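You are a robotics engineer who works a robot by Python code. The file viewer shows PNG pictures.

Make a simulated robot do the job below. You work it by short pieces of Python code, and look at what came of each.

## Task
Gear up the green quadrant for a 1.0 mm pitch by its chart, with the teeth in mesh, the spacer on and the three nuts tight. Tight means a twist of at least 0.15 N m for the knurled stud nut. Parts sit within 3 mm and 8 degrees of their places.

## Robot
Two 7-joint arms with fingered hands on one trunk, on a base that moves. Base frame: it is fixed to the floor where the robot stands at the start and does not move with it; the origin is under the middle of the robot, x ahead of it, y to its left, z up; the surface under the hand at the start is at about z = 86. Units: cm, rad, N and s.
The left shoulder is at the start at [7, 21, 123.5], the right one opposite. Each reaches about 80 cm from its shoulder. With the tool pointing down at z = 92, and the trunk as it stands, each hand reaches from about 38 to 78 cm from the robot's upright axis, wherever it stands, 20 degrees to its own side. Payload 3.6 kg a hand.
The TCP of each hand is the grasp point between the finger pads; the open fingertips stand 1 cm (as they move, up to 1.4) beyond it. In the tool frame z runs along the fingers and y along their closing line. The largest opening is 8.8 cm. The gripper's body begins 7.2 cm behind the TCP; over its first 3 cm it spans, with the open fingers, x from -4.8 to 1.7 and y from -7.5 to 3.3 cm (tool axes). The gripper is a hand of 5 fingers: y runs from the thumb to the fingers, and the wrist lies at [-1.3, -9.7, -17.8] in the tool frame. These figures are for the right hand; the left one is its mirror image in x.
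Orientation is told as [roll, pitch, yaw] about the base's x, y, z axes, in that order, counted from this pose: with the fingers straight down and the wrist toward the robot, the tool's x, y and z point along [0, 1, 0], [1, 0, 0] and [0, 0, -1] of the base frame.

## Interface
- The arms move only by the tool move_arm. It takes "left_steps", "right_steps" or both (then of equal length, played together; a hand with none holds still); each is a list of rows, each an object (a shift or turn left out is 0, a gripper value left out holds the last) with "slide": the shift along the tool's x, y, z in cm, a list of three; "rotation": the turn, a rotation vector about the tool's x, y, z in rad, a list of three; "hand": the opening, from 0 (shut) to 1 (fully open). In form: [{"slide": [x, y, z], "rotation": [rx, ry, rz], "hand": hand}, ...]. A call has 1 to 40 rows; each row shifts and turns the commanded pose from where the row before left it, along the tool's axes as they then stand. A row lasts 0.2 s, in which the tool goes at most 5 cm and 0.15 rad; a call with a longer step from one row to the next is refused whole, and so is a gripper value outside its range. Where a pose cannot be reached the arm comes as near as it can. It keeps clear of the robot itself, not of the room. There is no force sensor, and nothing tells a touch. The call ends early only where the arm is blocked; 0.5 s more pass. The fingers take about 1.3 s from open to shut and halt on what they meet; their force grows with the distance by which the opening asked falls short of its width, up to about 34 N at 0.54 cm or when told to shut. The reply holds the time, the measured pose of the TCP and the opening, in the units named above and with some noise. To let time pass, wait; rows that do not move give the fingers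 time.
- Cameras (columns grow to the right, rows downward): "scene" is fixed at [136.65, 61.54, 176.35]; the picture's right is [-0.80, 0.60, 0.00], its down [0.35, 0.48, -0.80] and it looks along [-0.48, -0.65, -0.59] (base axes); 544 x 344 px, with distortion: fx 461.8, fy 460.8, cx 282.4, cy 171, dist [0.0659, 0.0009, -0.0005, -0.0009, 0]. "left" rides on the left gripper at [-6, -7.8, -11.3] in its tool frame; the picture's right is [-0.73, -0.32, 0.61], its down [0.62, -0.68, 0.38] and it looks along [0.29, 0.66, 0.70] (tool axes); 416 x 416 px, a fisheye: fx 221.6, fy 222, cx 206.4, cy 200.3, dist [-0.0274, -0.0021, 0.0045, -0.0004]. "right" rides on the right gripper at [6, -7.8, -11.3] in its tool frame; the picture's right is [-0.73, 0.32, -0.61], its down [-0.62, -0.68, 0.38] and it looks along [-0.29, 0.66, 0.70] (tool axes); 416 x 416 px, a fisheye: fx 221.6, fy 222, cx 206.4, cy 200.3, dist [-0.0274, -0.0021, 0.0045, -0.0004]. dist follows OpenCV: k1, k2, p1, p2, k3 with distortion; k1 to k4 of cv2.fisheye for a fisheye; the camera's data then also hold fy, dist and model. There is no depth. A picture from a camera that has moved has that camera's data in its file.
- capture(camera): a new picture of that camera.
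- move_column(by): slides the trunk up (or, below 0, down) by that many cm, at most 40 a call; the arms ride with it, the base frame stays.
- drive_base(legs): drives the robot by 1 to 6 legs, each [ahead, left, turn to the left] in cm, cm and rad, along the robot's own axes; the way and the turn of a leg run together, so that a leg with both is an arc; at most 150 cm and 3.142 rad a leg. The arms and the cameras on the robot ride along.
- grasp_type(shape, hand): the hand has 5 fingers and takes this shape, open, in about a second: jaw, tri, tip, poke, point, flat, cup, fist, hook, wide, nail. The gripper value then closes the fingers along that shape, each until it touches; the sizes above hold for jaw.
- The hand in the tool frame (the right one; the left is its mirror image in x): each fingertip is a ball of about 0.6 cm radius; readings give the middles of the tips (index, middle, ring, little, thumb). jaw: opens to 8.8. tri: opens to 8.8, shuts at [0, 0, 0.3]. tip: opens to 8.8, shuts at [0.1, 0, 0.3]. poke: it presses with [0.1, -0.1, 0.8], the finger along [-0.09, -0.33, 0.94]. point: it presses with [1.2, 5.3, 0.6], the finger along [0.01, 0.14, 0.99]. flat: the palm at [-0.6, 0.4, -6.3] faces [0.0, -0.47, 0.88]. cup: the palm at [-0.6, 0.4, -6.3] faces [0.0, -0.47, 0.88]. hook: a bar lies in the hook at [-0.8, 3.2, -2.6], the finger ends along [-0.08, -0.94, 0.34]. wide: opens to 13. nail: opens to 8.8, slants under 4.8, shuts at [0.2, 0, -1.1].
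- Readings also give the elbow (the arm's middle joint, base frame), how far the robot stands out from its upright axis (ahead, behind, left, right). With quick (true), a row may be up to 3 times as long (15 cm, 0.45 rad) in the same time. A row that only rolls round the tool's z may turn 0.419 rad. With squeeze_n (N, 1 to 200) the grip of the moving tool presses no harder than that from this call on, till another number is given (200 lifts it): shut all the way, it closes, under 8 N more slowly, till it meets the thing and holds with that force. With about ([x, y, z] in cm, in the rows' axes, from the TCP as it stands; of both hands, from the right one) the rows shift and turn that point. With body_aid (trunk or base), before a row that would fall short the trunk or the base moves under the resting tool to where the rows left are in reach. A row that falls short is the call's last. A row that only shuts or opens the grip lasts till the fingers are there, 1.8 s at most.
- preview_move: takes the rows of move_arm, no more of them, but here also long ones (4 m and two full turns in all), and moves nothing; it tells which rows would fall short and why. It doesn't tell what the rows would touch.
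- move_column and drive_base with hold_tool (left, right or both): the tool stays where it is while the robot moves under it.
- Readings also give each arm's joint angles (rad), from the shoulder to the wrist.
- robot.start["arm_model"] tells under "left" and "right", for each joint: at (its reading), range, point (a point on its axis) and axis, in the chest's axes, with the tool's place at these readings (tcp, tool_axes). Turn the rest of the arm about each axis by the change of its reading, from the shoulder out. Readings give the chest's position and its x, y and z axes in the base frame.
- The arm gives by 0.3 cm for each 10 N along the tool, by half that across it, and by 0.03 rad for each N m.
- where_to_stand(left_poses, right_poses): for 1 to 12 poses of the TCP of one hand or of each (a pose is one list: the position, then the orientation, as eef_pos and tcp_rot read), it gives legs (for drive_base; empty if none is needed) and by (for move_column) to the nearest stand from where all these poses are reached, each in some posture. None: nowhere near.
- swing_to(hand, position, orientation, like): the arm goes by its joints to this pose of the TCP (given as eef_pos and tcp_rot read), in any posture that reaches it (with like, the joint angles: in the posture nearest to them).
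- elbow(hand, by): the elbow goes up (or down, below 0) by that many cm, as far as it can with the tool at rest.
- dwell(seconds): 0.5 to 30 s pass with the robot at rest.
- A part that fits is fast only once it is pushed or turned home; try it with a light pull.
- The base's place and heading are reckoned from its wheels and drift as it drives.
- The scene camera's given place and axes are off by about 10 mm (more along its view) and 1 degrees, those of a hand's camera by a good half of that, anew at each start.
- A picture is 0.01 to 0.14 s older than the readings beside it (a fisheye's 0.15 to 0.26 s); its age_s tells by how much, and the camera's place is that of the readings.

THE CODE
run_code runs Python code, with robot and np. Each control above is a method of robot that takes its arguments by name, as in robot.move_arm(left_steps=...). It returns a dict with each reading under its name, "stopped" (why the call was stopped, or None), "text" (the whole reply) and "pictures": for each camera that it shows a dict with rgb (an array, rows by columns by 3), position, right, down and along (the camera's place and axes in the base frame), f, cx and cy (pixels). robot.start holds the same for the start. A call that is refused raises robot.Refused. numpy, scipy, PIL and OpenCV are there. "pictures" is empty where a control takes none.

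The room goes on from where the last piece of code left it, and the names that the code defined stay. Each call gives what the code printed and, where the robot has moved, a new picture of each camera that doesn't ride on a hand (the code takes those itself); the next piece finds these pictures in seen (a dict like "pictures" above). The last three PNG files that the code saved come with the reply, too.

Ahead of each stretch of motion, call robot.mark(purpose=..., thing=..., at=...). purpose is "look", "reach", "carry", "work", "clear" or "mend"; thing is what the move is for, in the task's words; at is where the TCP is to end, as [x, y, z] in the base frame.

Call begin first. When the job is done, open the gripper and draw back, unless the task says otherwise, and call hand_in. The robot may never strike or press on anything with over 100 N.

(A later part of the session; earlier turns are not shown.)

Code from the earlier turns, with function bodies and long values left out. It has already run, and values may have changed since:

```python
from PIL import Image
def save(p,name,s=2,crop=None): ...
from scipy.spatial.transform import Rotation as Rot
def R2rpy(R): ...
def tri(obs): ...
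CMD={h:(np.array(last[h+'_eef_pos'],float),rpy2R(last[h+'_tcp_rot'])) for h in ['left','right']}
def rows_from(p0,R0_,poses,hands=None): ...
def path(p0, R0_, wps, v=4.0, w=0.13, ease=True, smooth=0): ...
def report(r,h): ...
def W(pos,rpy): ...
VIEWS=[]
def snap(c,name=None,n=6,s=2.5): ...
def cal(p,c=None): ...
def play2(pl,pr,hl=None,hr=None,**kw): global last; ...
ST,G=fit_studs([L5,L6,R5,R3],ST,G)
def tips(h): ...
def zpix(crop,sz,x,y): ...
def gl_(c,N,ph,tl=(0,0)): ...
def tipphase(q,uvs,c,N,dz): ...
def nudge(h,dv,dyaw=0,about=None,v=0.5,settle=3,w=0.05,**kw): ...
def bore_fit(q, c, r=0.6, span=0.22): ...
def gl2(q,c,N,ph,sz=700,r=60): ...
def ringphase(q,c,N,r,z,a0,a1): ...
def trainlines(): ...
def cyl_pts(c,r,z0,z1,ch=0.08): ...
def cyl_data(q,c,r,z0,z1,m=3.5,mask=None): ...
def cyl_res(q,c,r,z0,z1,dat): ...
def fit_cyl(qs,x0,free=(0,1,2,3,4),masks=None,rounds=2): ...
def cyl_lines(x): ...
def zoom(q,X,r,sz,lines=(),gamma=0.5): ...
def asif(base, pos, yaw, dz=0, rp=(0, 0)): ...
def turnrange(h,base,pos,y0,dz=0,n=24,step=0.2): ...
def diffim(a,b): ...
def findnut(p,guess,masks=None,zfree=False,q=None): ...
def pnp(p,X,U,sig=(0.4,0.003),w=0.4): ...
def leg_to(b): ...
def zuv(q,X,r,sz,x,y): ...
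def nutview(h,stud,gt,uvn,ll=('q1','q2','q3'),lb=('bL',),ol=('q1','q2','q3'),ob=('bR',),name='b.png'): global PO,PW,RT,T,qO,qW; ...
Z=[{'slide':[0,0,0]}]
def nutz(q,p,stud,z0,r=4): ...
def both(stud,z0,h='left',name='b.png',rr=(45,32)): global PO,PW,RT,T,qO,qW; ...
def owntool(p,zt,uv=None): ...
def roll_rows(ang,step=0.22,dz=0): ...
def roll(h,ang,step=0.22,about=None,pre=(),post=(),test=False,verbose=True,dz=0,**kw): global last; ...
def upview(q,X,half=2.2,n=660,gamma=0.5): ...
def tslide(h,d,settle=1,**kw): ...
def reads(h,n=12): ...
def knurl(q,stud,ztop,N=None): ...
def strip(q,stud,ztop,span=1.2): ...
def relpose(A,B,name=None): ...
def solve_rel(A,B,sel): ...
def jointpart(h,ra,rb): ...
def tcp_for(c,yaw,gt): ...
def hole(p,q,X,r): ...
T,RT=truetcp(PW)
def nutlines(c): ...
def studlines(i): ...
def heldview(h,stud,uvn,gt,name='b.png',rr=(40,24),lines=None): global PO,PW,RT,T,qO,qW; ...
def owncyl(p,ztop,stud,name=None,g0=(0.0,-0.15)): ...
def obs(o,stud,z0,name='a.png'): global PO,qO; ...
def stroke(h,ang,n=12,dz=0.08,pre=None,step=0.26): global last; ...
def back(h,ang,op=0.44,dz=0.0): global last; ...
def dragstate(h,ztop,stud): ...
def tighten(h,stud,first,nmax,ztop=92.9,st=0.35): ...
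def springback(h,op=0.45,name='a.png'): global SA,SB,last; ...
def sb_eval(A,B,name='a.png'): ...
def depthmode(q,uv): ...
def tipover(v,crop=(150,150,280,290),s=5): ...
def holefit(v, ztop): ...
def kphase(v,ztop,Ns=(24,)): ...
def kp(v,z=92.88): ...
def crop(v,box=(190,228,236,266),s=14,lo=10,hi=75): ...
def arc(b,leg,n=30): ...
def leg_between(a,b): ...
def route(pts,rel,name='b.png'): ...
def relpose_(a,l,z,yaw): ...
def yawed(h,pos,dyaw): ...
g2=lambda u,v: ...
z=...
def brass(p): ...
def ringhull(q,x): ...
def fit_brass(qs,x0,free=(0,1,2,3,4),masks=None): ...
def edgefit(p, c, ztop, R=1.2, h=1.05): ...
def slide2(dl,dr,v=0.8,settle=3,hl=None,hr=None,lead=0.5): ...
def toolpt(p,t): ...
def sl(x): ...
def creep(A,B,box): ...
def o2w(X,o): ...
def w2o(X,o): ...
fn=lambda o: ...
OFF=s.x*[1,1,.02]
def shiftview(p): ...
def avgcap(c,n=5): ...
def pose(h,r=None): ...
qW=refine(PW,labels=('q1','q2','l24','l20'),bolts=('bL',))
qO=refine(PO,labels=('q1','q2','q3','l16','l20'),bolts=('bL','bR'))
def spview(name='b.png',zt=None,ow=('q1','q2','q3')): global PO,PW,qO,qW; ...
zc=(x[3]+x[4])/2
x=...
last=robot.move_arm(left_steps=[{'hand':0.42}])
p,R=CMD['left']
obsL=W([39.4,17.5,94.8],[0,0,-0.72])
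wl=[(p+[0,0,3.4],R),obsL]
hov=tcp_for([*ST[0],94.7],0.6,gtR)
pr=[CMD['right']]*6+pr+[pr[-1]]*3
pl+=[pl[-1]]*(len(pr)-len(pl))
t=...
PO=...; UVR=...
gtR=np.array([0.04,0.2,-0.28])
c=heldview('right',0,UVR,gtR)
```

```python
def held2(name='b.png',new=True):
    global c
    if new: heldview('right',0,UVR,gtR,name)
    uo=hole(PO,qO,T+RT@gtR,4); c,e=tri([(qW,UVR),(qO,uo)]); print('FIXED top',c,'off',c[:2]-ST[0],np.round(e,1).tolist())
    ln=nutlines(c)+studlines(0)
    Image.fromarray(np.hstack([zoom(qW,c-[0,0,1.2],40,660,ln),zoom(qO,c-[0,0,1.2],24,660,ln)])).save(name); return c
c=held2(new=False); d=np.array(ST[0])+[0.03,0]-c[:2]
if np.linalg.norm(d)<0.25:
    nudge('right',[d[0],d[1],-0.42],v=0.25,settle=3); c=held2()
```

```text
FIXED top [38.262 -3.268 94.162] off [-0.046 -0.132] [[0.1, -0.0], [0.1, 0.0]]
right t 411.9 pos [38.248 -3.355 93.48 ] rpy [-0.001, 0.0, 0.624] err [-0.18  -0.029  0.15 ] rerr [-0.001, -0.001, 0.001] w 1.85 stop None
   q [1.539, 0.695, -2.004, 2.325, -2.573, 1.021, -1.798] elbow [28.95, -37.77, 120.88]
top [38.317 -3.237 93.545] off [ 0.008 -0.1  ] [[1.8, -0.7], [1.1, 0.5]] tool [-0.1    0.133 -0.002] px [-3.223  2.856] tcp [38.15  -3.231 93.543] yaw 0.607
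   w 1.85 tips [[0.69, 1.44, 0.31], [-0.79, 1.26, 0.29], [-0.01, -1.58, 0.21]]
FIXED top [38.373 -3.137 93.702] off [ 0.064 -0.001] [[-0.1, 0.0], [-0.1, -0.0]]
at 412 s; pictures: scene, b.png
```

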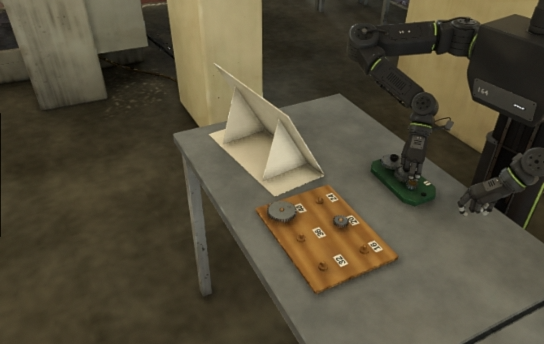

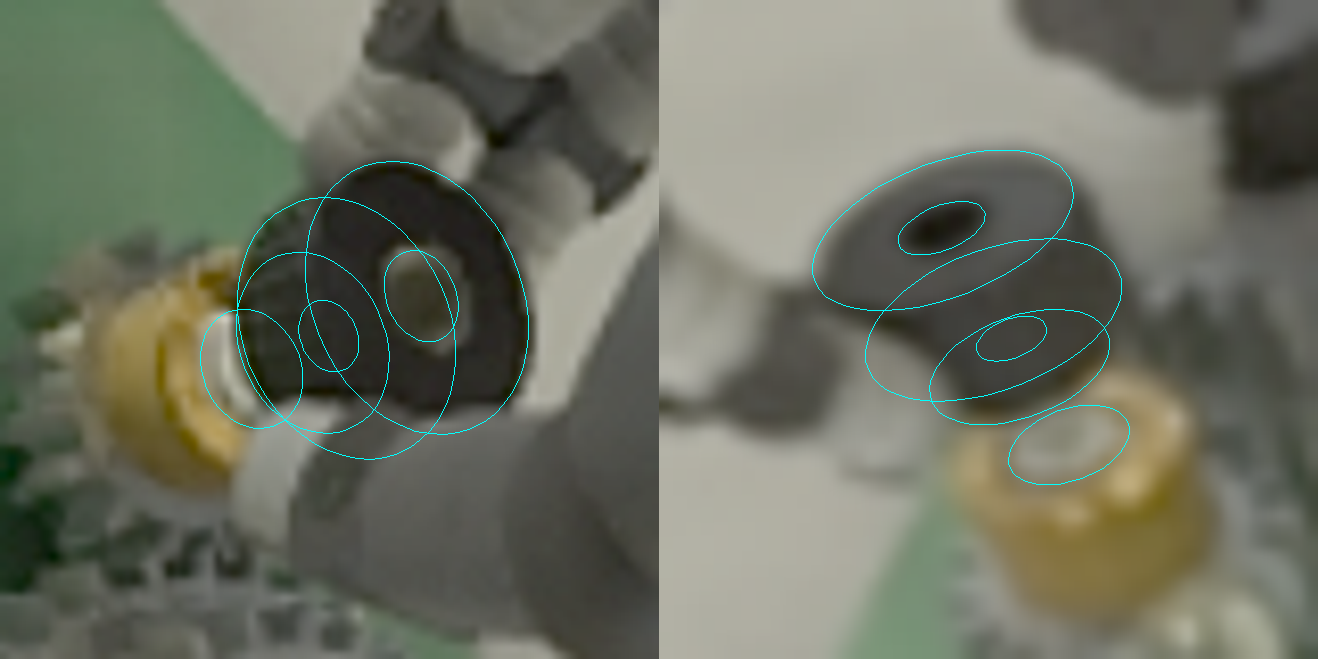

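```python
nudge('right',[-0.02,0,-0.43],v=0.25,settle=2); c=held2()
t=roll('right',5.15,step=0.22,about=[0.07,0.05,0],dz=0.13,test=True); print(t)
if c[2]<93.48 and 'every' in t:
    robot.mark(purpose='work',thing='nut on stud 1',at=w2o([*ST[0],92.6],OFF).tolist())
    roll('right',5.15,step=0.22,about=[0.07,0.05,0],dz=0.13); tips('right')
    print(obs('left',0,93.25)); PW=snap('right'); print(owncyl(PW,93.27,0,'c.png')[0])
```

```text
right t 413.0 pos [38.367 -3.378 93.01 ] rpy [0.0, -0.002, 0.624] err [-0.041 -0.052  0.11 ] rerr [0.001, -0.002, 0.001] w 1.86 stop None
   q [1.529, 0.693, -2.007, 2.32, -2.587, 1.018, -1.796] elbow [29.17, -38.03, 120.55]
top [38.492 -3.204 93.458] off [ 0.184 -0.068] [[-2.3, 0.7], [-1.3, -0.6]] tool [-0.104  0.261 -0.292] px [ 5.33  -0.331] tcp [38.219 -3.269 93.166] yaw 0.608
   w 1.86 tips [[0.69, 1.44, 0.31], [-0.79, 1.26, 0.29], [-0.01, -1.58, 0.21]]
FIXED top [38.324 -3.09  93.392] off [0.016 0.047] [[0.2, -0.1], [0.1, 0.1]]
every row is in reach
right t 418.5 pos [38.247 -3.365 92.76 ] rpy [0.0, -0.002, 1.76] err [-0.239 -0.087 -0.01 ] rerr [0.002, 0.0, 0.004] w 1.85 stop None
   q [1.934, 0.475, -2.449, 1.976, -0.593, 0.333, 1.899] elbow [30.76, -32.54, 130.54]
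["right joints allow a turn about the tool's z of: [0.175, -5.76]"]
   w 1.85 tips [[0.69, 1.44, 0.31], [-0.68, 1.31, 0.34], [-0.01, -1.58, 0.21]]
(np.float64(93.61), np.float64(0.7))
[ 0.03   0.121 -0.541]
at 419 s; pictures: scene, b.png, a.png, c.png
```

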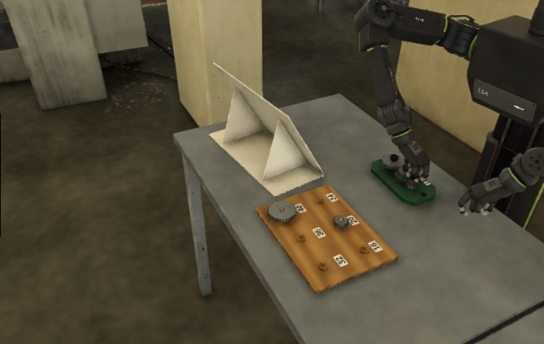

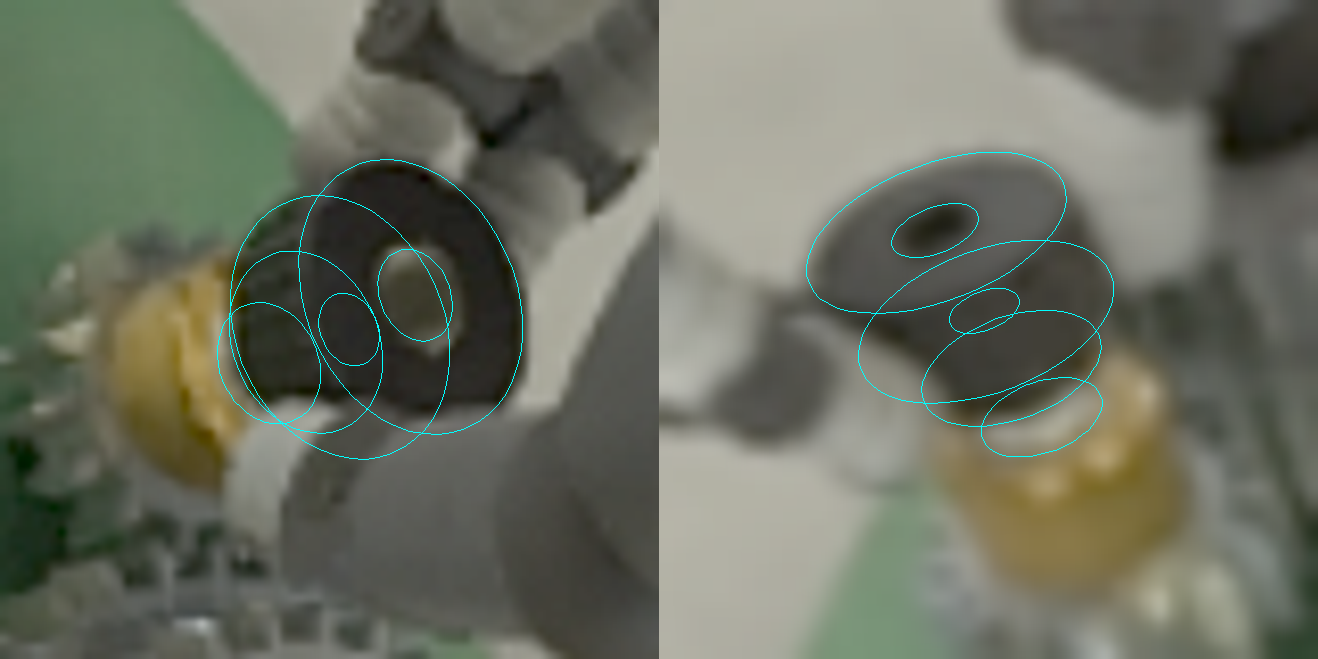

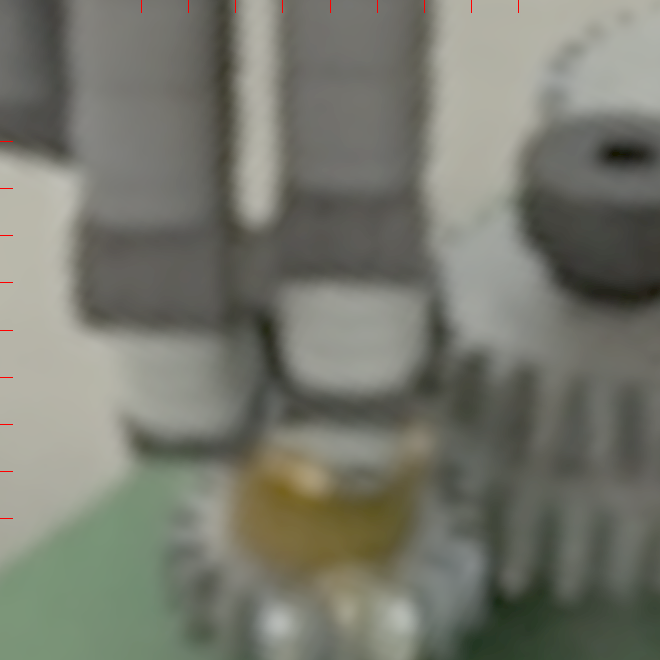

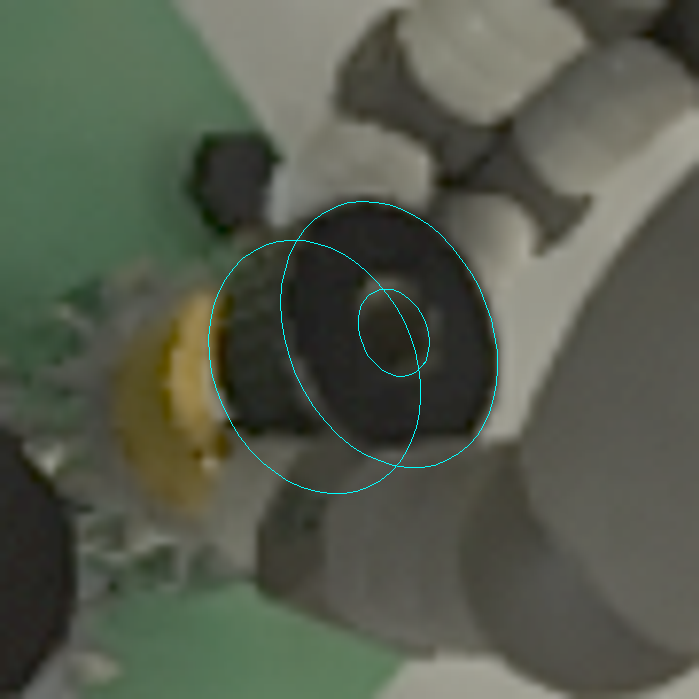

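```python
def hop_rows(ang,up,dz,step=0.35):
    n=int(np.ceil(ang/step))+1; w=np.ones(n); w[0]=w[-1]=0.5; s=np.r_[0,np.cumsum(w)/w.sum()*ang]
    sm=lambda x:(lambda y:y*y*(3-2*y))(np.clip(x,0,1))
    z=-up*sm(s/1.3)+(up+dz)*sm((s-(ang-1.5))/1.5)
    return [{'rotation':[0,0,float(-(s[i+1]-s[i]))],'slide':[0,0,float(z[i+1]-z[i])]} for i in range(n)]
def rowsmove(h,rows,about,test=False):
    global last
    if test: return robot.preview_move(**{h+'_steps':rows},about=list(about))['text'].split('\n')[0]
    last=robot.move_arm(**{h+'_steps':rows},about=list(about))
    p,R=CMD[h]; a=np.array(about,float)
    for r in rows:
        cc=p+R@a+R@np.array(r.get('slide',[0,0,0]),float); R=R@Rot.from_rotvec(r.get('rotation',[0,0,0])).as_matrix(); p=cc-R@a
    CMD[h]=(p,R); report(last,h)
def backhop(ang,dz,pre=None,op=0.45):
    global last
    last=robot.move_arm(right_steps=[{'hand':op}])
    up=94.15-CMD['right'][0][2]
    rows=([{'slide':list(pre)}] if pre is not None else [])+hop_rows(ang,up,dz)+Z*2
    rowsmove('right',rows,AB1)
AB1=[0,-0.2,0]
print(rowsmove('right',hop_rows(5.15,1.4,0),AB1,test=True))
backhop(5.15,0.0,pre=[0.05,0.22,0])
z=obs('left',0,93.28); print(z); PW=snap('right'); t,_=owncyl(PW,z[0],0,'c.png'); print(t)
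```

```text
every row is in reach
Traceback (most recent call last):
  File "code179", line 23, in <module>
    backhop(5.15,0.0,pre=[0.05,0.22,0])
    ~~~~~~~^^^^^^^^^^^^^^^^^^^^^^^^^^^^
  File "code179", line 20, in backhop
    rowsmove('right',rows,AB1)
    ~~~~~~~~^^^^^^^^^^^^^^^^^^
  File "code179", line 10, in rowsmove
    last=robot.move_arm(**{h+'_steps':rows},about=list(about))
Refused: row 3 steps farther than a row can; nothing moved
at 420 s; pictures: scene
```

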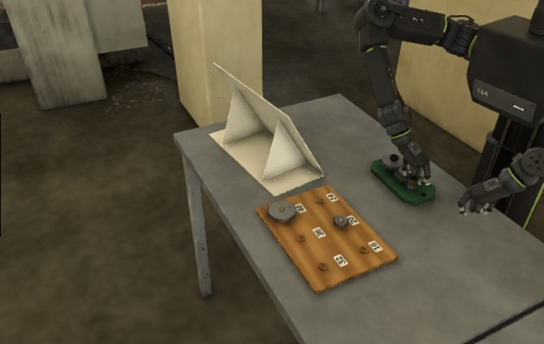

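```python
def hop_rows(ang,up,dz,step=0.36,pre=(0,0,0)):
    mid=ang-0.7; n=int(np.ceil(mid/step))
    R_=lambda a,z,x=0,y=0:{'rotation':[0,0,float(-a)],'slide':[float(x),float(y),float(z)]}
    return [R_(0.07,-up*0.3,pre[0],pre[1]),R_(0.14,-up*0.4),R_(0.14,-up*0.3)]+[R_(mid/n,0) for i in range(n)]+[R_(0.14,(up+dz)*0.3),R_(0.14,(up+dz)*0.4),R_(0.07,(up+dz)*0.3)]
def backhop(ang,dz,pre=(0,0,0),op=0.45):
    global last
    if op: last=robot.move_arm(right_steps=[{'hand':op}])
    rowsmove('right',hop_rows(ang,94.15-CMD['right'][0][2],dz,pre=pre)+Z*2,AB1)
backhop(5.15,0.0,pre=[0.05,0.22,0],op=None)
z=obs('left',0,93.28); print(z); PW=snap('right'); t,_=owncyl(PW,z[0],0,'c.png'); print(t)
```

```text
right t 424.6 pos [38.593 -3.113 92.53 ] rpy [-0.003, 0.003, 0.626] err [-0.006  0.041 -0.24 ] rerr [-0.004, 0.001, 0.003] w 3.88 stop None
   q [1.873, 0.471, -2.379, 2.306, -2.688, 0.834, -1.389] elbow [31.33, -32.25, 129.02]
(np.float64(93.3), np.float64(0.6))
[-0.079 -0.088 -0.771]
at 425 s; pictures: scene, a.png, c.png
```

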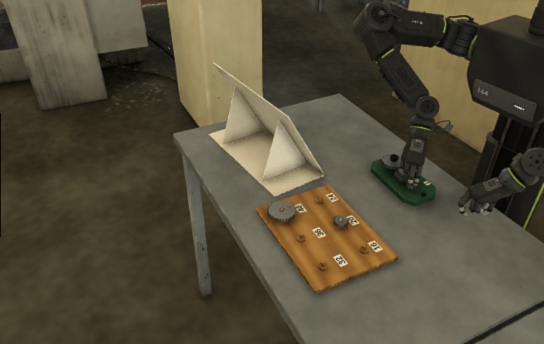

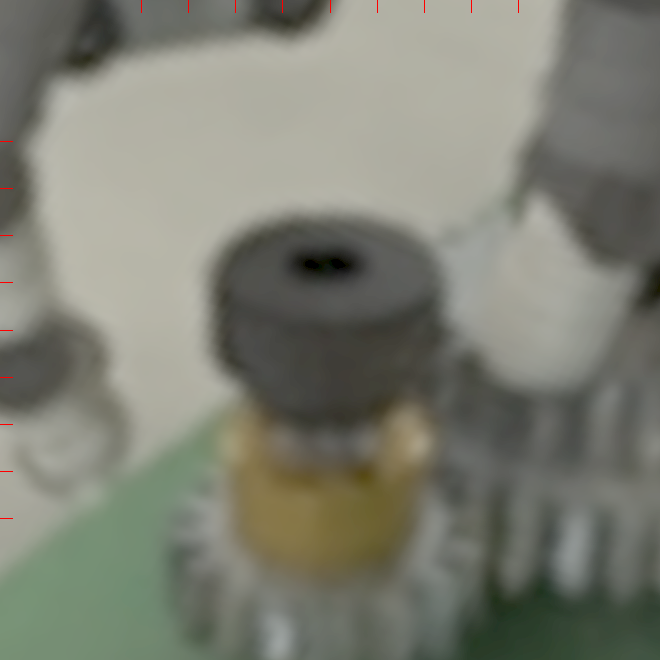

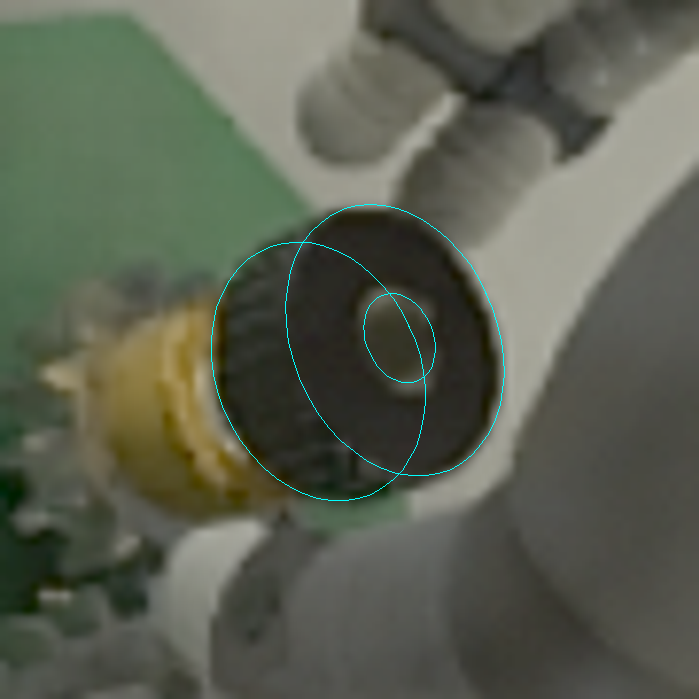

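```python
AB=[0,-0.22,0]
for i in range(3):
    pre=[np.clip(t[0],-0.3,0.3) if abs(t[0])>0.15 else 0,0,-0.15 if i==0 else 0]
    stroke('right',5.15,dz=0.08,pre=pre if np.any(pre) else None)
    tp=np.array(last['right_fingertips']); bad=abs(tp[4,0])>0.4 or min(tp[0,1],tp[1,1])<0.5
    if bad: print('fingers dragged'); break
    backhop(5.15,0.0)
    z=obs('left',0,z[0]-0.1); PW=snap('right'); t,_=owncyl(PW,z[0],0,'c.png'); print('after',z,t)
    if abs(t[0])>0.4 or abs(t[1]+0.1)>0.4 or z[0]<93.0: break
```

```text
right t 425.1 pos [38.535 -3.052 92.71 ] rpy [-0.003, 0.001, 0.626] err [-0.065  0.102 -0.21 ] rerr [-0.003, -0.001, 0.003] w 3.88 stop None
   q [1.859, 0.485, -2.356, 2.306, -2.67, 0.845, -1.419] elbow [31.26, -32.98, 128.49]
   w 1.58 tips [[0.83, 0.99, 0.26], [-0.76, 0.96, 0.4], [-0.11, -1.99, 0.19]]
right t 431.4 pos [38.264 -3.085 92.54 ] rpy [0.005, 0.003, 1.757] err [-0.118 -0.025 -0.3  ] rerr [-0.004, 0.004, 0.001] w 1.33 stop None
   q [1.922, 0.463, -2.447, 1.972, -0.616, 0.323, 1.925] elbow [31.33, -32.17, 130.73]
["right joints allow a turn about the tool's z of: [0.175, -5.76]"]
   w 1.33 tips [[0.67, 1.04, 0.42], [-0.76, 0.96, 0.4], [-0.09, -1.89, 0.18]]
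right t 437.5 pos [38.481 -3.22  92.9  ] rpy [-0.005, 0.002, 0.624] err [-0.099 -0.075  0.06 ] rerr [-0.005, -0.001, 0.001] w 4.04 stop None
   q [1.88, 0.476, -2.372, 2.314, -2.674, 0.836, -1.4] elbow [31.33, -32.57, 129.24]
after (np.float64(93.2), np.float64(0.3)) [-0.026 -0.083 -0.372]
   w 1.76 tips [[0.82, 1.11, 0.43], [-0.71, 1.14, 0.3], [0.03, -2.02, 0.18]]
right t 444.0 pos [38.246 -3.005 92.73 ] rpy [0.002, -0.001, 1.76] err [-0.117  0.047 -0.03 ] rerr [0.001, 0.002, 0.004] w 1.54 stop None
   q [1.922, 0.466, -2.445, 1.974, -0.618, 0.321, 1.923] elbow [30.98, -32.44, 130.84]
["right joints allow a turn about the tool's z of: [0.175, -5.76]"]
   w 1.54 tips [[0.68, 1.1, 0.24], [-0.71, 1.14, 0.3], [0.07, -1.89, 0.23]]
right t 450.1 pos [38.231 -3.205 92.95 ] rpy [-0.002, -0.003, 0.631] err [-0.329 -0.068  0.19 ] rerr [0.0, -0.004, 0.008] w 3.98 stop None
   q [1.871, 0.485, -2.375, 2.318, -2.697, 0.836, -1.395] elbow [31.06, -32.82, 129.38]
after (np.float64(93.08), np.float64(0.1)) [-0.089  0.17  -0.062]
   w 1.85 tips [[0.76, 1.29, 0.44], [-0.67, 1.36, 0.32], [0.01, -1.87, 0.26]]
right t 457.3 pos [38.244 -3.055 92.78 ] rpy [0.002, -0.004, 1.759] err [-0.098 -0.011  0.1  ] rerr [0.004, 0.003, 0.003] w 1.58 stop None
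   q [1.934, 0.464, -2.449, 1.983, -0.602, 0.318, 1.916] elbow [31.15, -32.46, 130.67]
["right joints allow a turn about the tool's z of: [0.175, -5.76]"]
   w 1.58 tips [[0.81, 1.28, 0.29], [-0.82, 1.21, 0.29], [0.01, -1.87, 0.26]]
right t 464.1 pos [38.566 -2.982 92.7  ] rpy [-0.002, 0.001, 0.627] err [0.026 0.146 0.02 ] rerr [-0.002, -0.0, 0.004] w 3.96 stop None
   q [1.868, 0.471, -2.374, 2.304, -2.686, 0.834, -1.395] elbow [31.57, -32.67, 129.25]
after (np.float64(92.9), np.float64(0.8)) [-0.213 -0.013 -0.112]
at 464 s; pictures: scene, a.png, c.png
```

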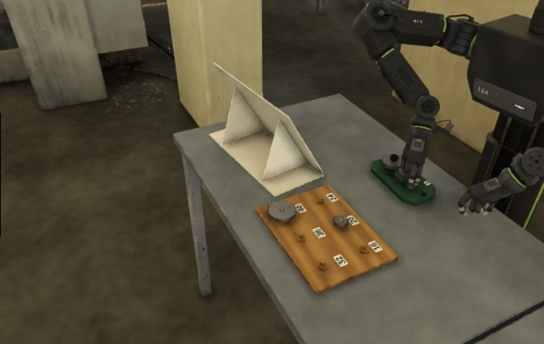

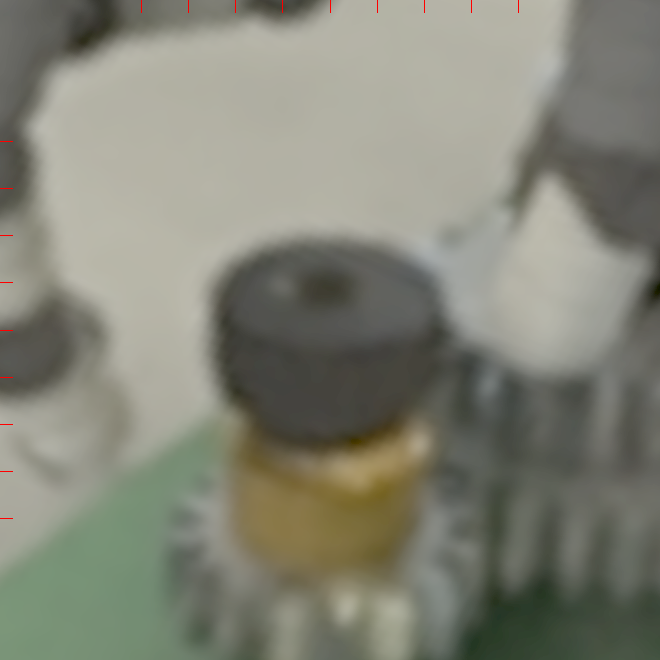

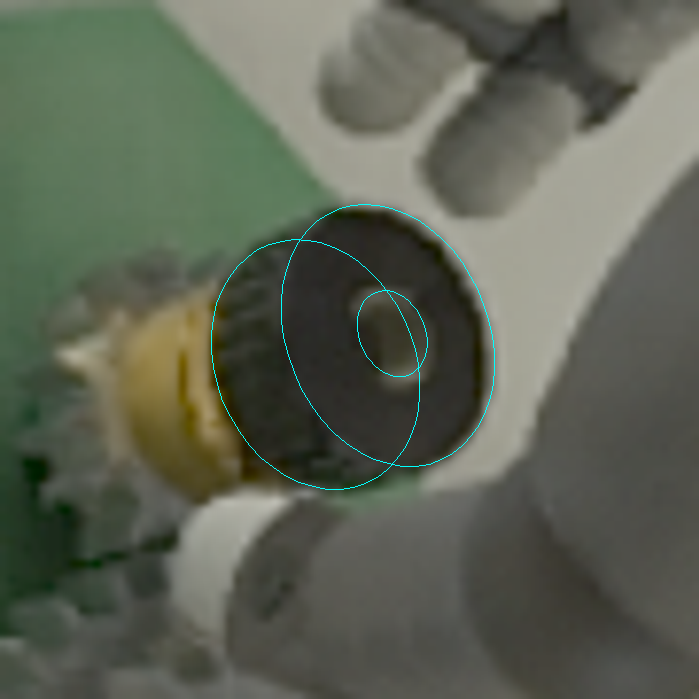

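```python
def steps(h,angs,ztop=92.9):
    tot=0
    for a in angs:
        roll(h,a,step=0.24 if a>1 else 0.18,about=AB,verbose=False,post=Z*1,dz=0.015*a); tot+=a
        v=snap(h,n=6); print('%.2f'%tot,end=' '); o,im,az,t=kphase(v,ztop,(28,)); tp=v['tips'][[0,1,4]]
        print('yaw %.2f'%R2rpy(v['R'])[2],'nut',t.round(2),'phase',o[0][1:],'tips',tp[:,:2].ravel(),'err',(v['tcp']-CMD[h][0]).round(2))
        if min(tp[:2,1])<0.6 or abs(tp[2,0])>0.42: print('dragged'); break
    return v,tot
tslide('right',[-0.12,0.08,0.2],settle=0)
last=robot.move_arm(right_steps=[{'hand':0}],squeeze_n=15); tips('right')
v,tot=steps('right',[3.5,0.34,0.34,0.34,0.34,0.34])
Image.fromarray(tipover(v)).save('a.png')
```

```text
right t 464.7 pos [38.714 -3.086 92.51 ] rpy [-0.001, 0.002, 0.63] err [0.04  0.096 0.03 ] rerr [-0.002, 0.001, 0.007] w 3.96 stop None
   q [1.84, 0.489, -2.354, 2.295, -2.683, 0.841, -1.428] elbow [31.5, -32.71, 128.58]
   w 1.22 tips [[0.69, 0.93, 0.36], [-0.72, 0.88, 0.32], [-0.07, -2.18, 0.24]]
3.50 yaw -2.89 nut [ 0.08 -0.1  -0.38] phase (0.107, 1.8) tips [ 0.99  0.96 -0.61  1.03  0.02 -1.9 ] err [-0.43  0.09  0.07]
3.84 yaw 3.05 nut [ 0.11 -0.11 -0.29] phase (0.002, 1.8) tips [ 0.72  0.98 -0.61  1.03  0.27 -1.88] err [-0.38 -0.01  0.17]
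4.18 yaw 2.71 nut [ 0.1  -0.22 -0.36] phase (0.194, 1.4) tips [ 0.72  0.98 -0.61  1.03  0.07 -1.91] err [-0.34  0.23  0.1 ]
4.52 yaw 2.38 nut [ 0.06 -0.25 -0.44] phase (0.11, 1.2) tips [ 0.66  0.85 -0.6   1.1  -0.17 -2.02] err [-0.42  0.15  0.13]
4.86 yaw 2.03 nut [ 0.09 -0.26 -0.34] phase (0.153, 0.7) tips [ 0.98  0.87 -0.76  1.02 -0.34 -1.85] err [-0.2   0.22  0.25]
5.20 yaw 1.69 nut [ 0.54  0.79 -0.48] phase (0.127, 2.2) tips [ 0.61  0.7  -0.62  1.1   0.8  -1.59] err [-0.67  0.3   0.1 ]
dragged
at 476 s; pictures: scene, a.png
```

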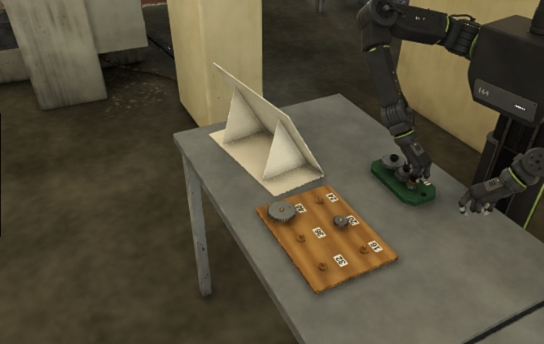

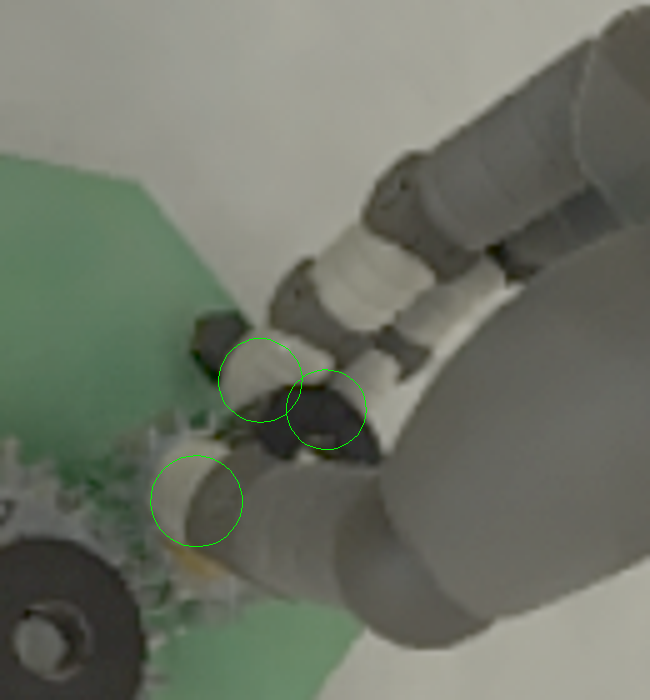

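```python
rv=[v for v in VIEWS if v['name']=='right'][-4:]
for v in rv: print(v['id'],v['tips'][[0,1,4]].ravel(),v['tcp'],v['q'])
ims=[tipover(v,(130,165,260,295),5) for v in rv]
Image.fromarray(np.vstack([np.hstack(ims[:2]),np.hstack(ims[2:])])).save('b.png')
obs('left',0,92.9)
```

```text
232 [ 0.72  0.98  0.34 -0.61  1.03  0.46  0.07 -1.91  0.26] [37.956 -2.978 92.52 ] [1.761, 0.309, -2.241, 1.634, -0.641, 1.075, 1.194]
233 [ 0.66  0.85  0.38 -0.6   1.1   0.38 -0.17 -2.02  0.21] [37.916 -2.998 92.54 ] [1.791, 0.4, -2.278, 1.74, -0.602, 0.855, 1.415]
234 [ 0.98  0.87  0.43 -0.76  1.02  0.36 -0.34 -1.85  0.2 ] [38.198 -2.884 92.66 ] [1.838, 0.468, -2.332, 1.857, -0.609, 0.599, 1.676]
235 [ 0.61  0.7   0.31 -0.62  1.1   0.39  0.8  -1.59  0.2 ] [37.8   -2.785 92.5  ] [1.943, 0.449, -2.475, 1.991, -0.571, 0.276, 1.936]
at 476 s; pictures: b.png, a.png
```

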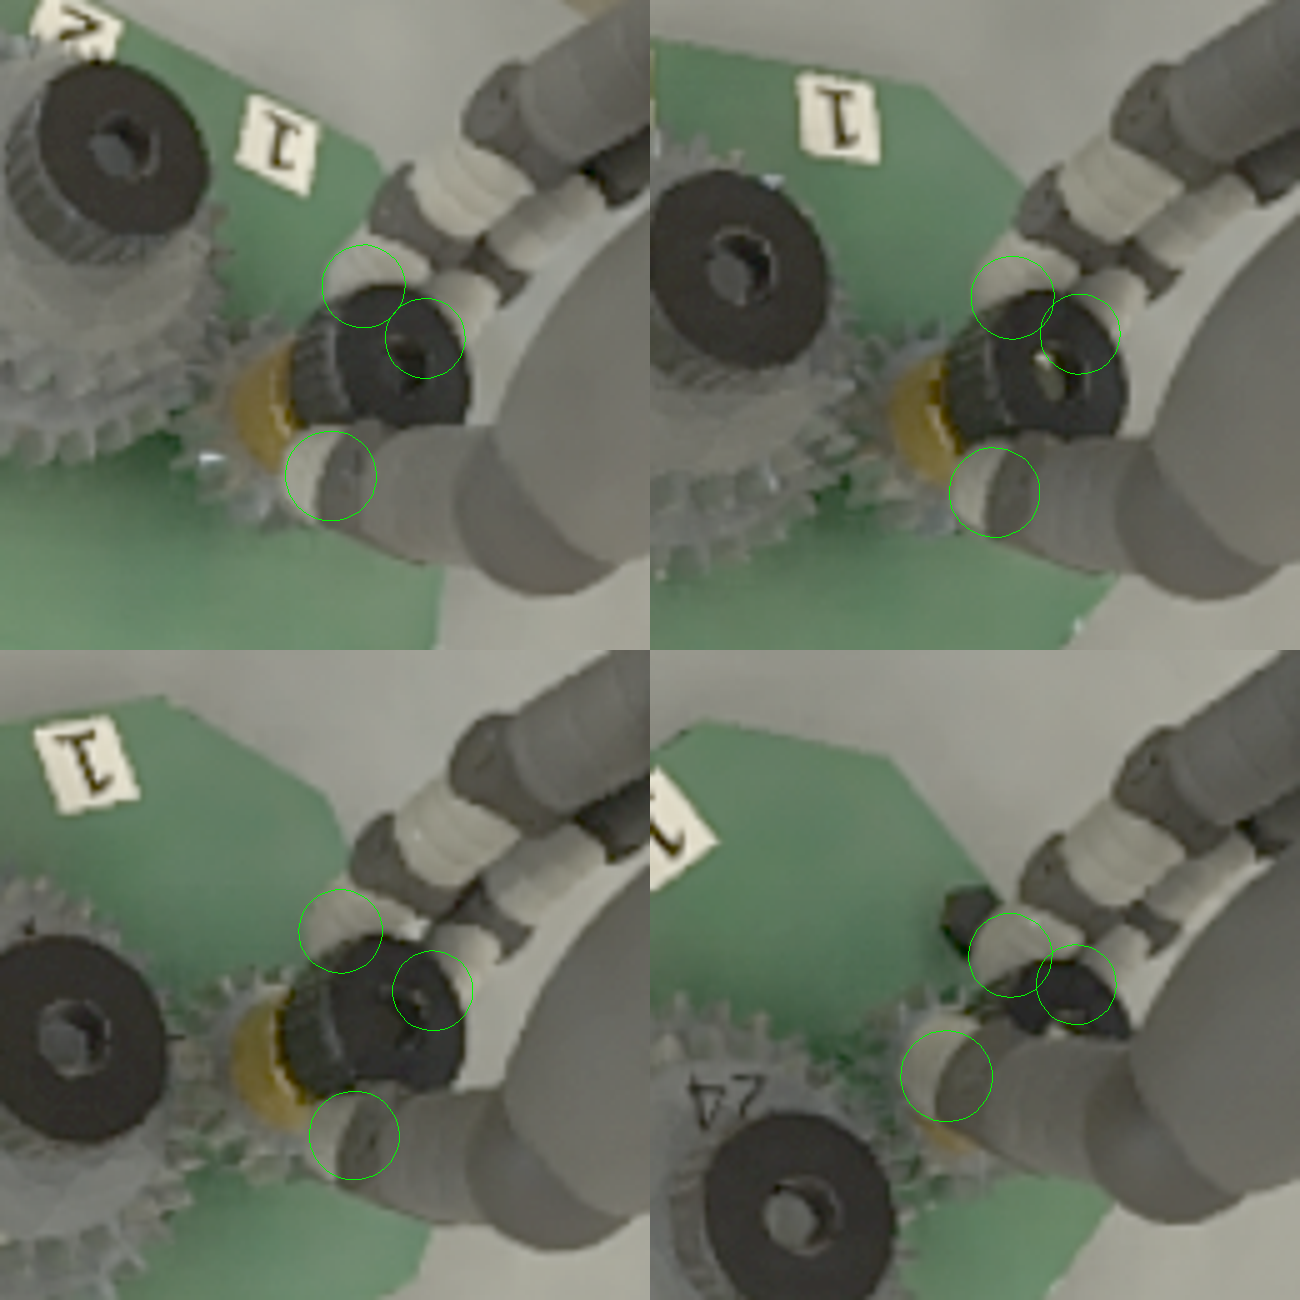

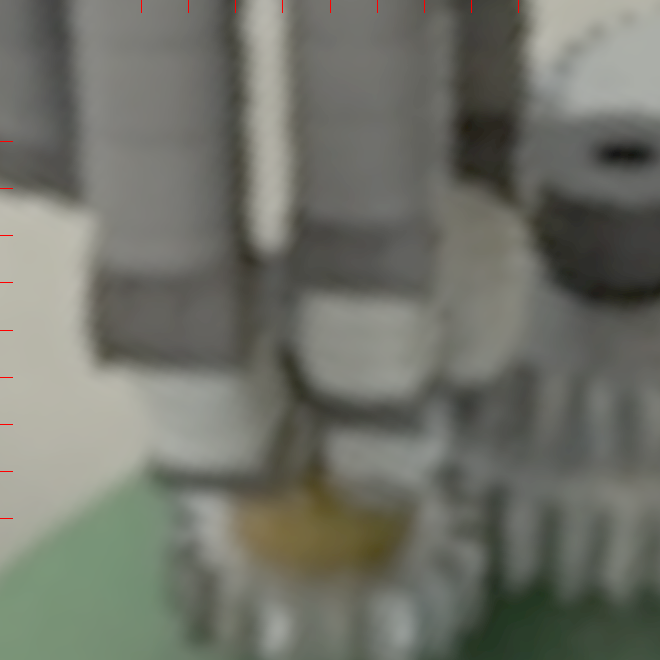

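```python
springback('right',op=0.44,name='b.png'); kp(SB)
print(roll('right',-1.5,step=0.3,about=AB,test=True))
Image.fromarray(tipover(SB,(130,165,260,295),5)).save('a.png')
```

```text
w 3.96 tips [[0.72, 2.51, 0.31], [-0.63, 2.57, 0.31], [0.04, -2.68, 0.15]]
tool shift [-0.4283 -1.0891 -0.4823] tool rot [ 0.0018 -0.0116  0.0039] sd [0.069  0.1095 0.0581 0.0006 0.0009 0.0006] 13 37
joint part: shift [-0.313 -0.15  -0.176] rot [ 0.002 -0.014 -0.001]
readings: shift [-0.524 -0.358 -0.096] rot [-0.002 -0.012  0.002]
238 yaw 1.69 nut [ 0.22 -0.15 -0.25] phase (0.088, 2.0) tips [ 0.72  2.51  0.31 -0.63  2.57  0.31  0.04 -2.68  0.15]
every row is in reach
at 478 s; pictures: scene, b.png, a.png
```

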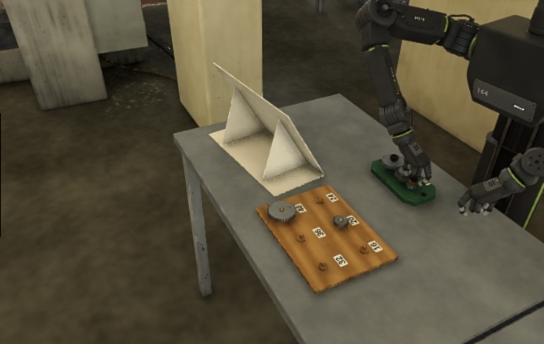

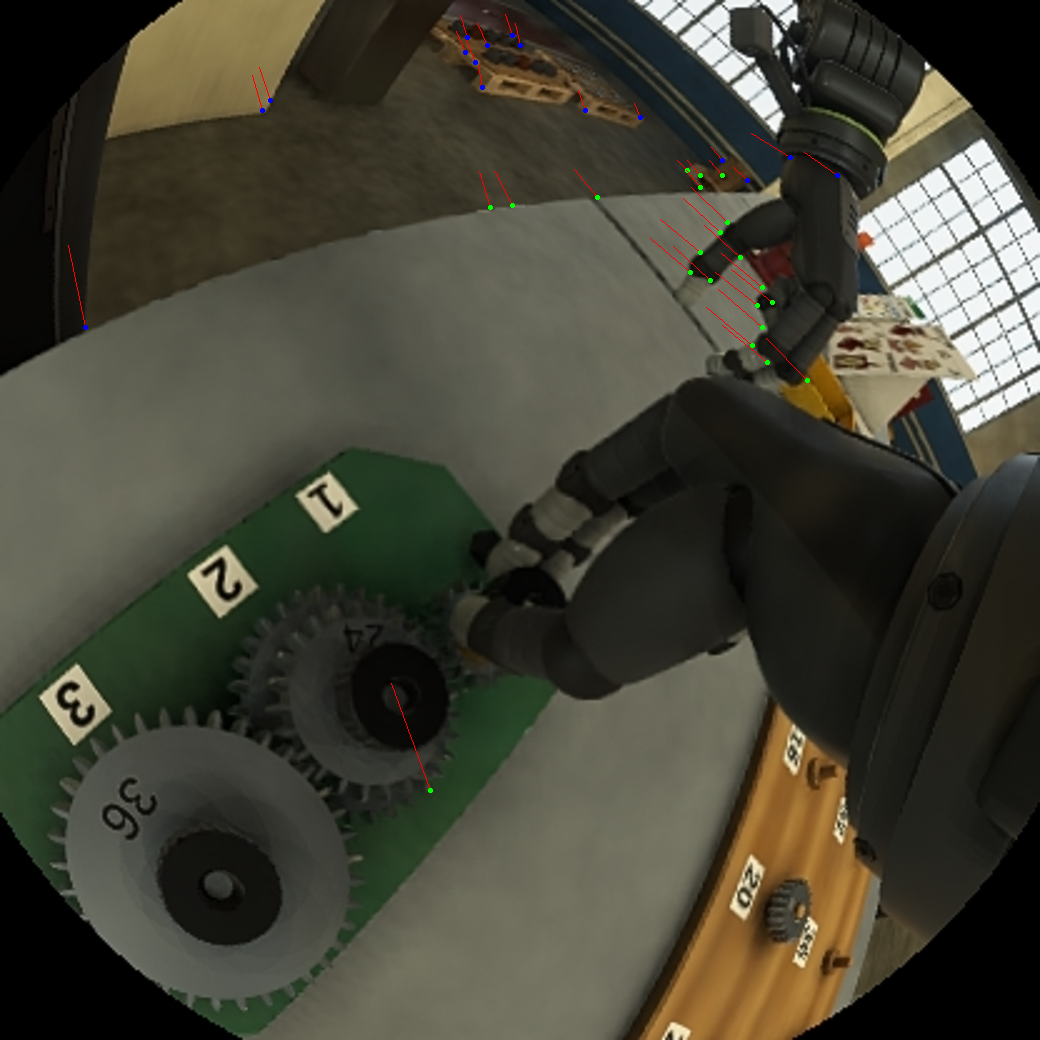

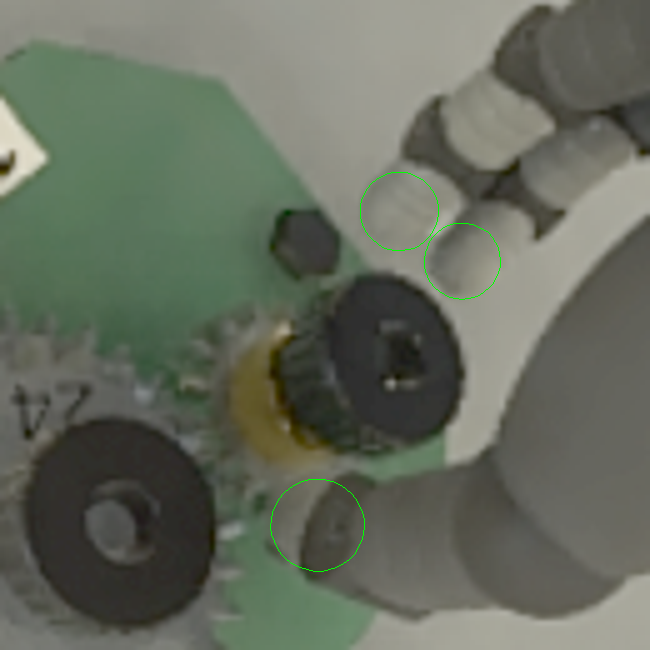

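```python
backhop(5.2,0.08,op=None)
V1=snap('right',n=12); kp(V1,92.9); print(obs('left',0,92.9))
Image.fromarray(tipover(V1,(130,165,260,295),5)).save('b.png')
```

```text
right t 482.5 pos [38.53  -3.232 92.54 ] rpy [-0.005, -0.003, 0.629] err [-0.125 -0.058  0.218] rerr [-0.002, -0.005, 0.006] w 3.96 stop None
   q [1.861, 0.48, -2.372, 2.311, -2.7, 0.843, -1.395] elbow [31.25, -32.79, 128.77]
239 yaw 0.61 nut [-0.01 -0.14 -0.42] phase (0.055, 1.3) tips [ 0.72  2.51  0.31 -0.63  2.57  0.31  0.04 -2.68  0.15]
(np.float64(92.88), np.float64(0.5))
at 482 s; pictures: scene, a.png, b.png
```

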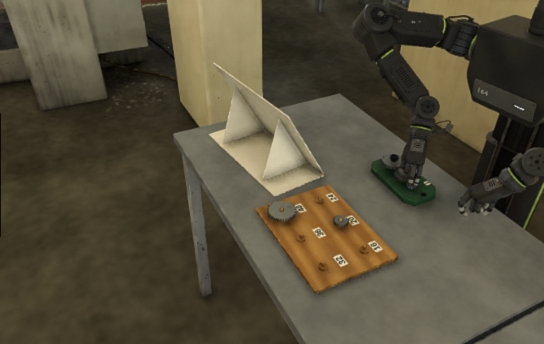

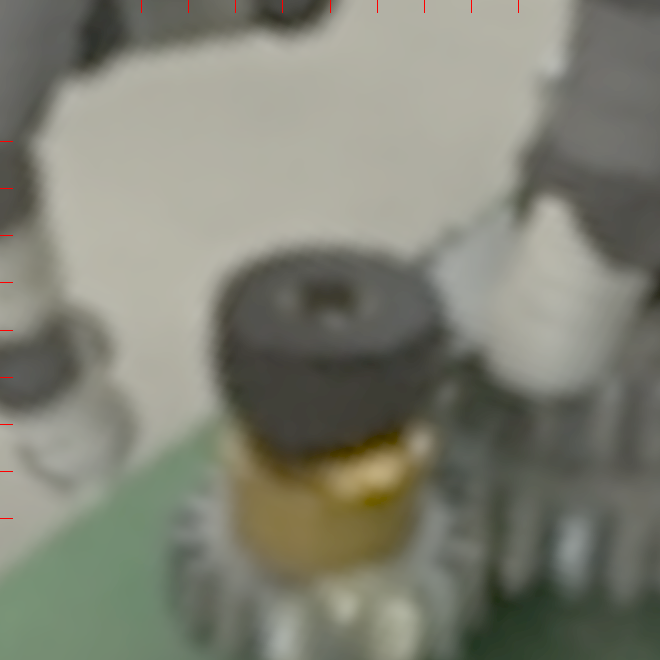

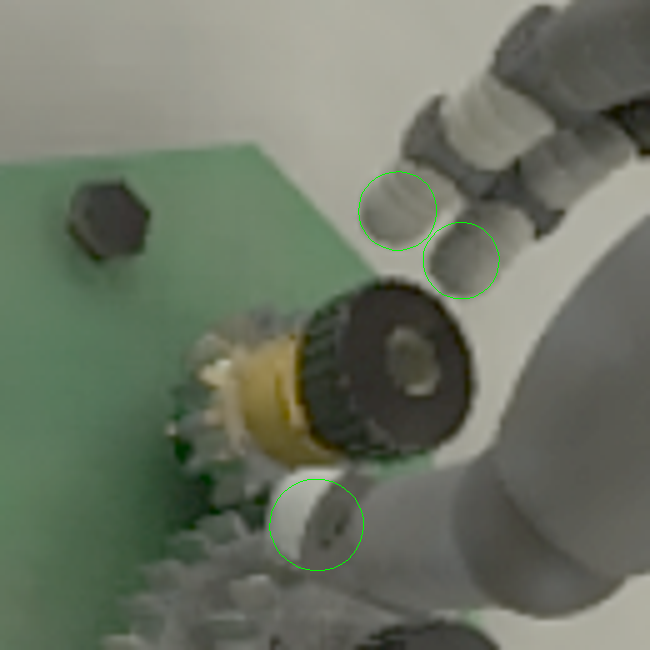

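```python
def firm(h,angs,n=34,lim=0.6):
    global last
    last=robot.move_arm(**{h+'_steps':[{'hand':0}]},squeeze_n=n); v=snap(h,n=8); kp(v,92.9); vs=[v]
    for a in angs:
        roll(h,a,step=0.12,about=AB,verbose=False,post=Z*1)
        v=snap(h,n=8); kp(v,92.9); vs.append(v); tp=v['tips'][[0,1,4]]; print('     err',(v['tcp']-CMD[h][0]).round(2),'yaw err %.4f'%Rot.from_matrix(CMD[h][1].T@v['R']).as_rotvec()[2])
        if min(tp[:2,1])<0.55 or abs(tp[2,0])>lim: break
    return vs
vs=firm('right',[0.3,0.15,0.12,0.12])
springback('right',op=0.45,name='b.png'); kp(SB,92.9)
ims=[tipover(v,(150,180,260,290),4) for v in vs]; ims+=[ims[0]*0]*(6-len(ims))
Image.fromarray(np.vstack([np.hstack(ims[:3]),np.hstack(ims[3:])])).save('a.png')
```

```text
241 yaw 0.60 nut [ 0.03 -0.11 -0.47] phase (0.146, 1.9) tips [ 1.11  0.77  0.37 -0.93  1.11  0.2   0.04 -1.66  0.16]
242 yaw 0.31 nut [-0.3  -0.17 -0.45] phase (0.161, 0.8) tips [ 0.8   0.58  0.19 -0.64  1.31  0.35 -0.4  -1.68  0.17]
     err [-0.3   0.36  0.21] yaw err -0.0143
243 yaw 0.17 nut [-0.34 -0.   -0.45] phase (0.215, 3.3) tips [ 0.81  0.71  0.17 -0.93  1.13  0.29 -0.34 -1.58  0.23]
     err [-0.34  0.18  0.08] yaw err -0.0173
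244 yaw 0.05 nut [-0.41  0.08 -0.29] phase (0.182, 1.5) tips [ 0.74  0.72  0.18 -0.83  1.25  0.27 -0.34 -1.58  0.23]
     err [-0.25  0.44  0.18] yaw err -0.0173
245 yaw -0.08 nut [-0.31 -0.05 -0.45] phase (0.145, 1.8) tips [ 0.72  0.78  0.24 -0.81  1.18  0.25 -0.35 -1.87  0.22]
     err [-0.06  0.35  0.14] yaw err -0.0133
   w 4.01 tips [[0.77, 2.64, 0.36], [-0.81, 2.63, 0.4], [-0.01, -2.78, 0.19]]
tool shift [-0.2127  0.1803 -0.0594] tool rot [-0.0026 -0.0016  0.0144] sd [0.004  0.0022 0.0047 0.0001 0.0003 0.0001] 53 70
joint part: shift [-0.107  0.071 -0.079] rot [-0.003 -0.004  0.011]
readings: shift [-0.132 -0.033 -0.19 ] rot [-0.003 -0.005  0.013]
247 yaw -0.09 nut [-0.03 -0.25 -0.39] phase (0.127, 2.4) tips [ 0.77  2.64  0.36 -0.81  2.63  0.4  -0.01 -2.78  0.19]
at 490 s; pictures: scene, b.png, a.png
```

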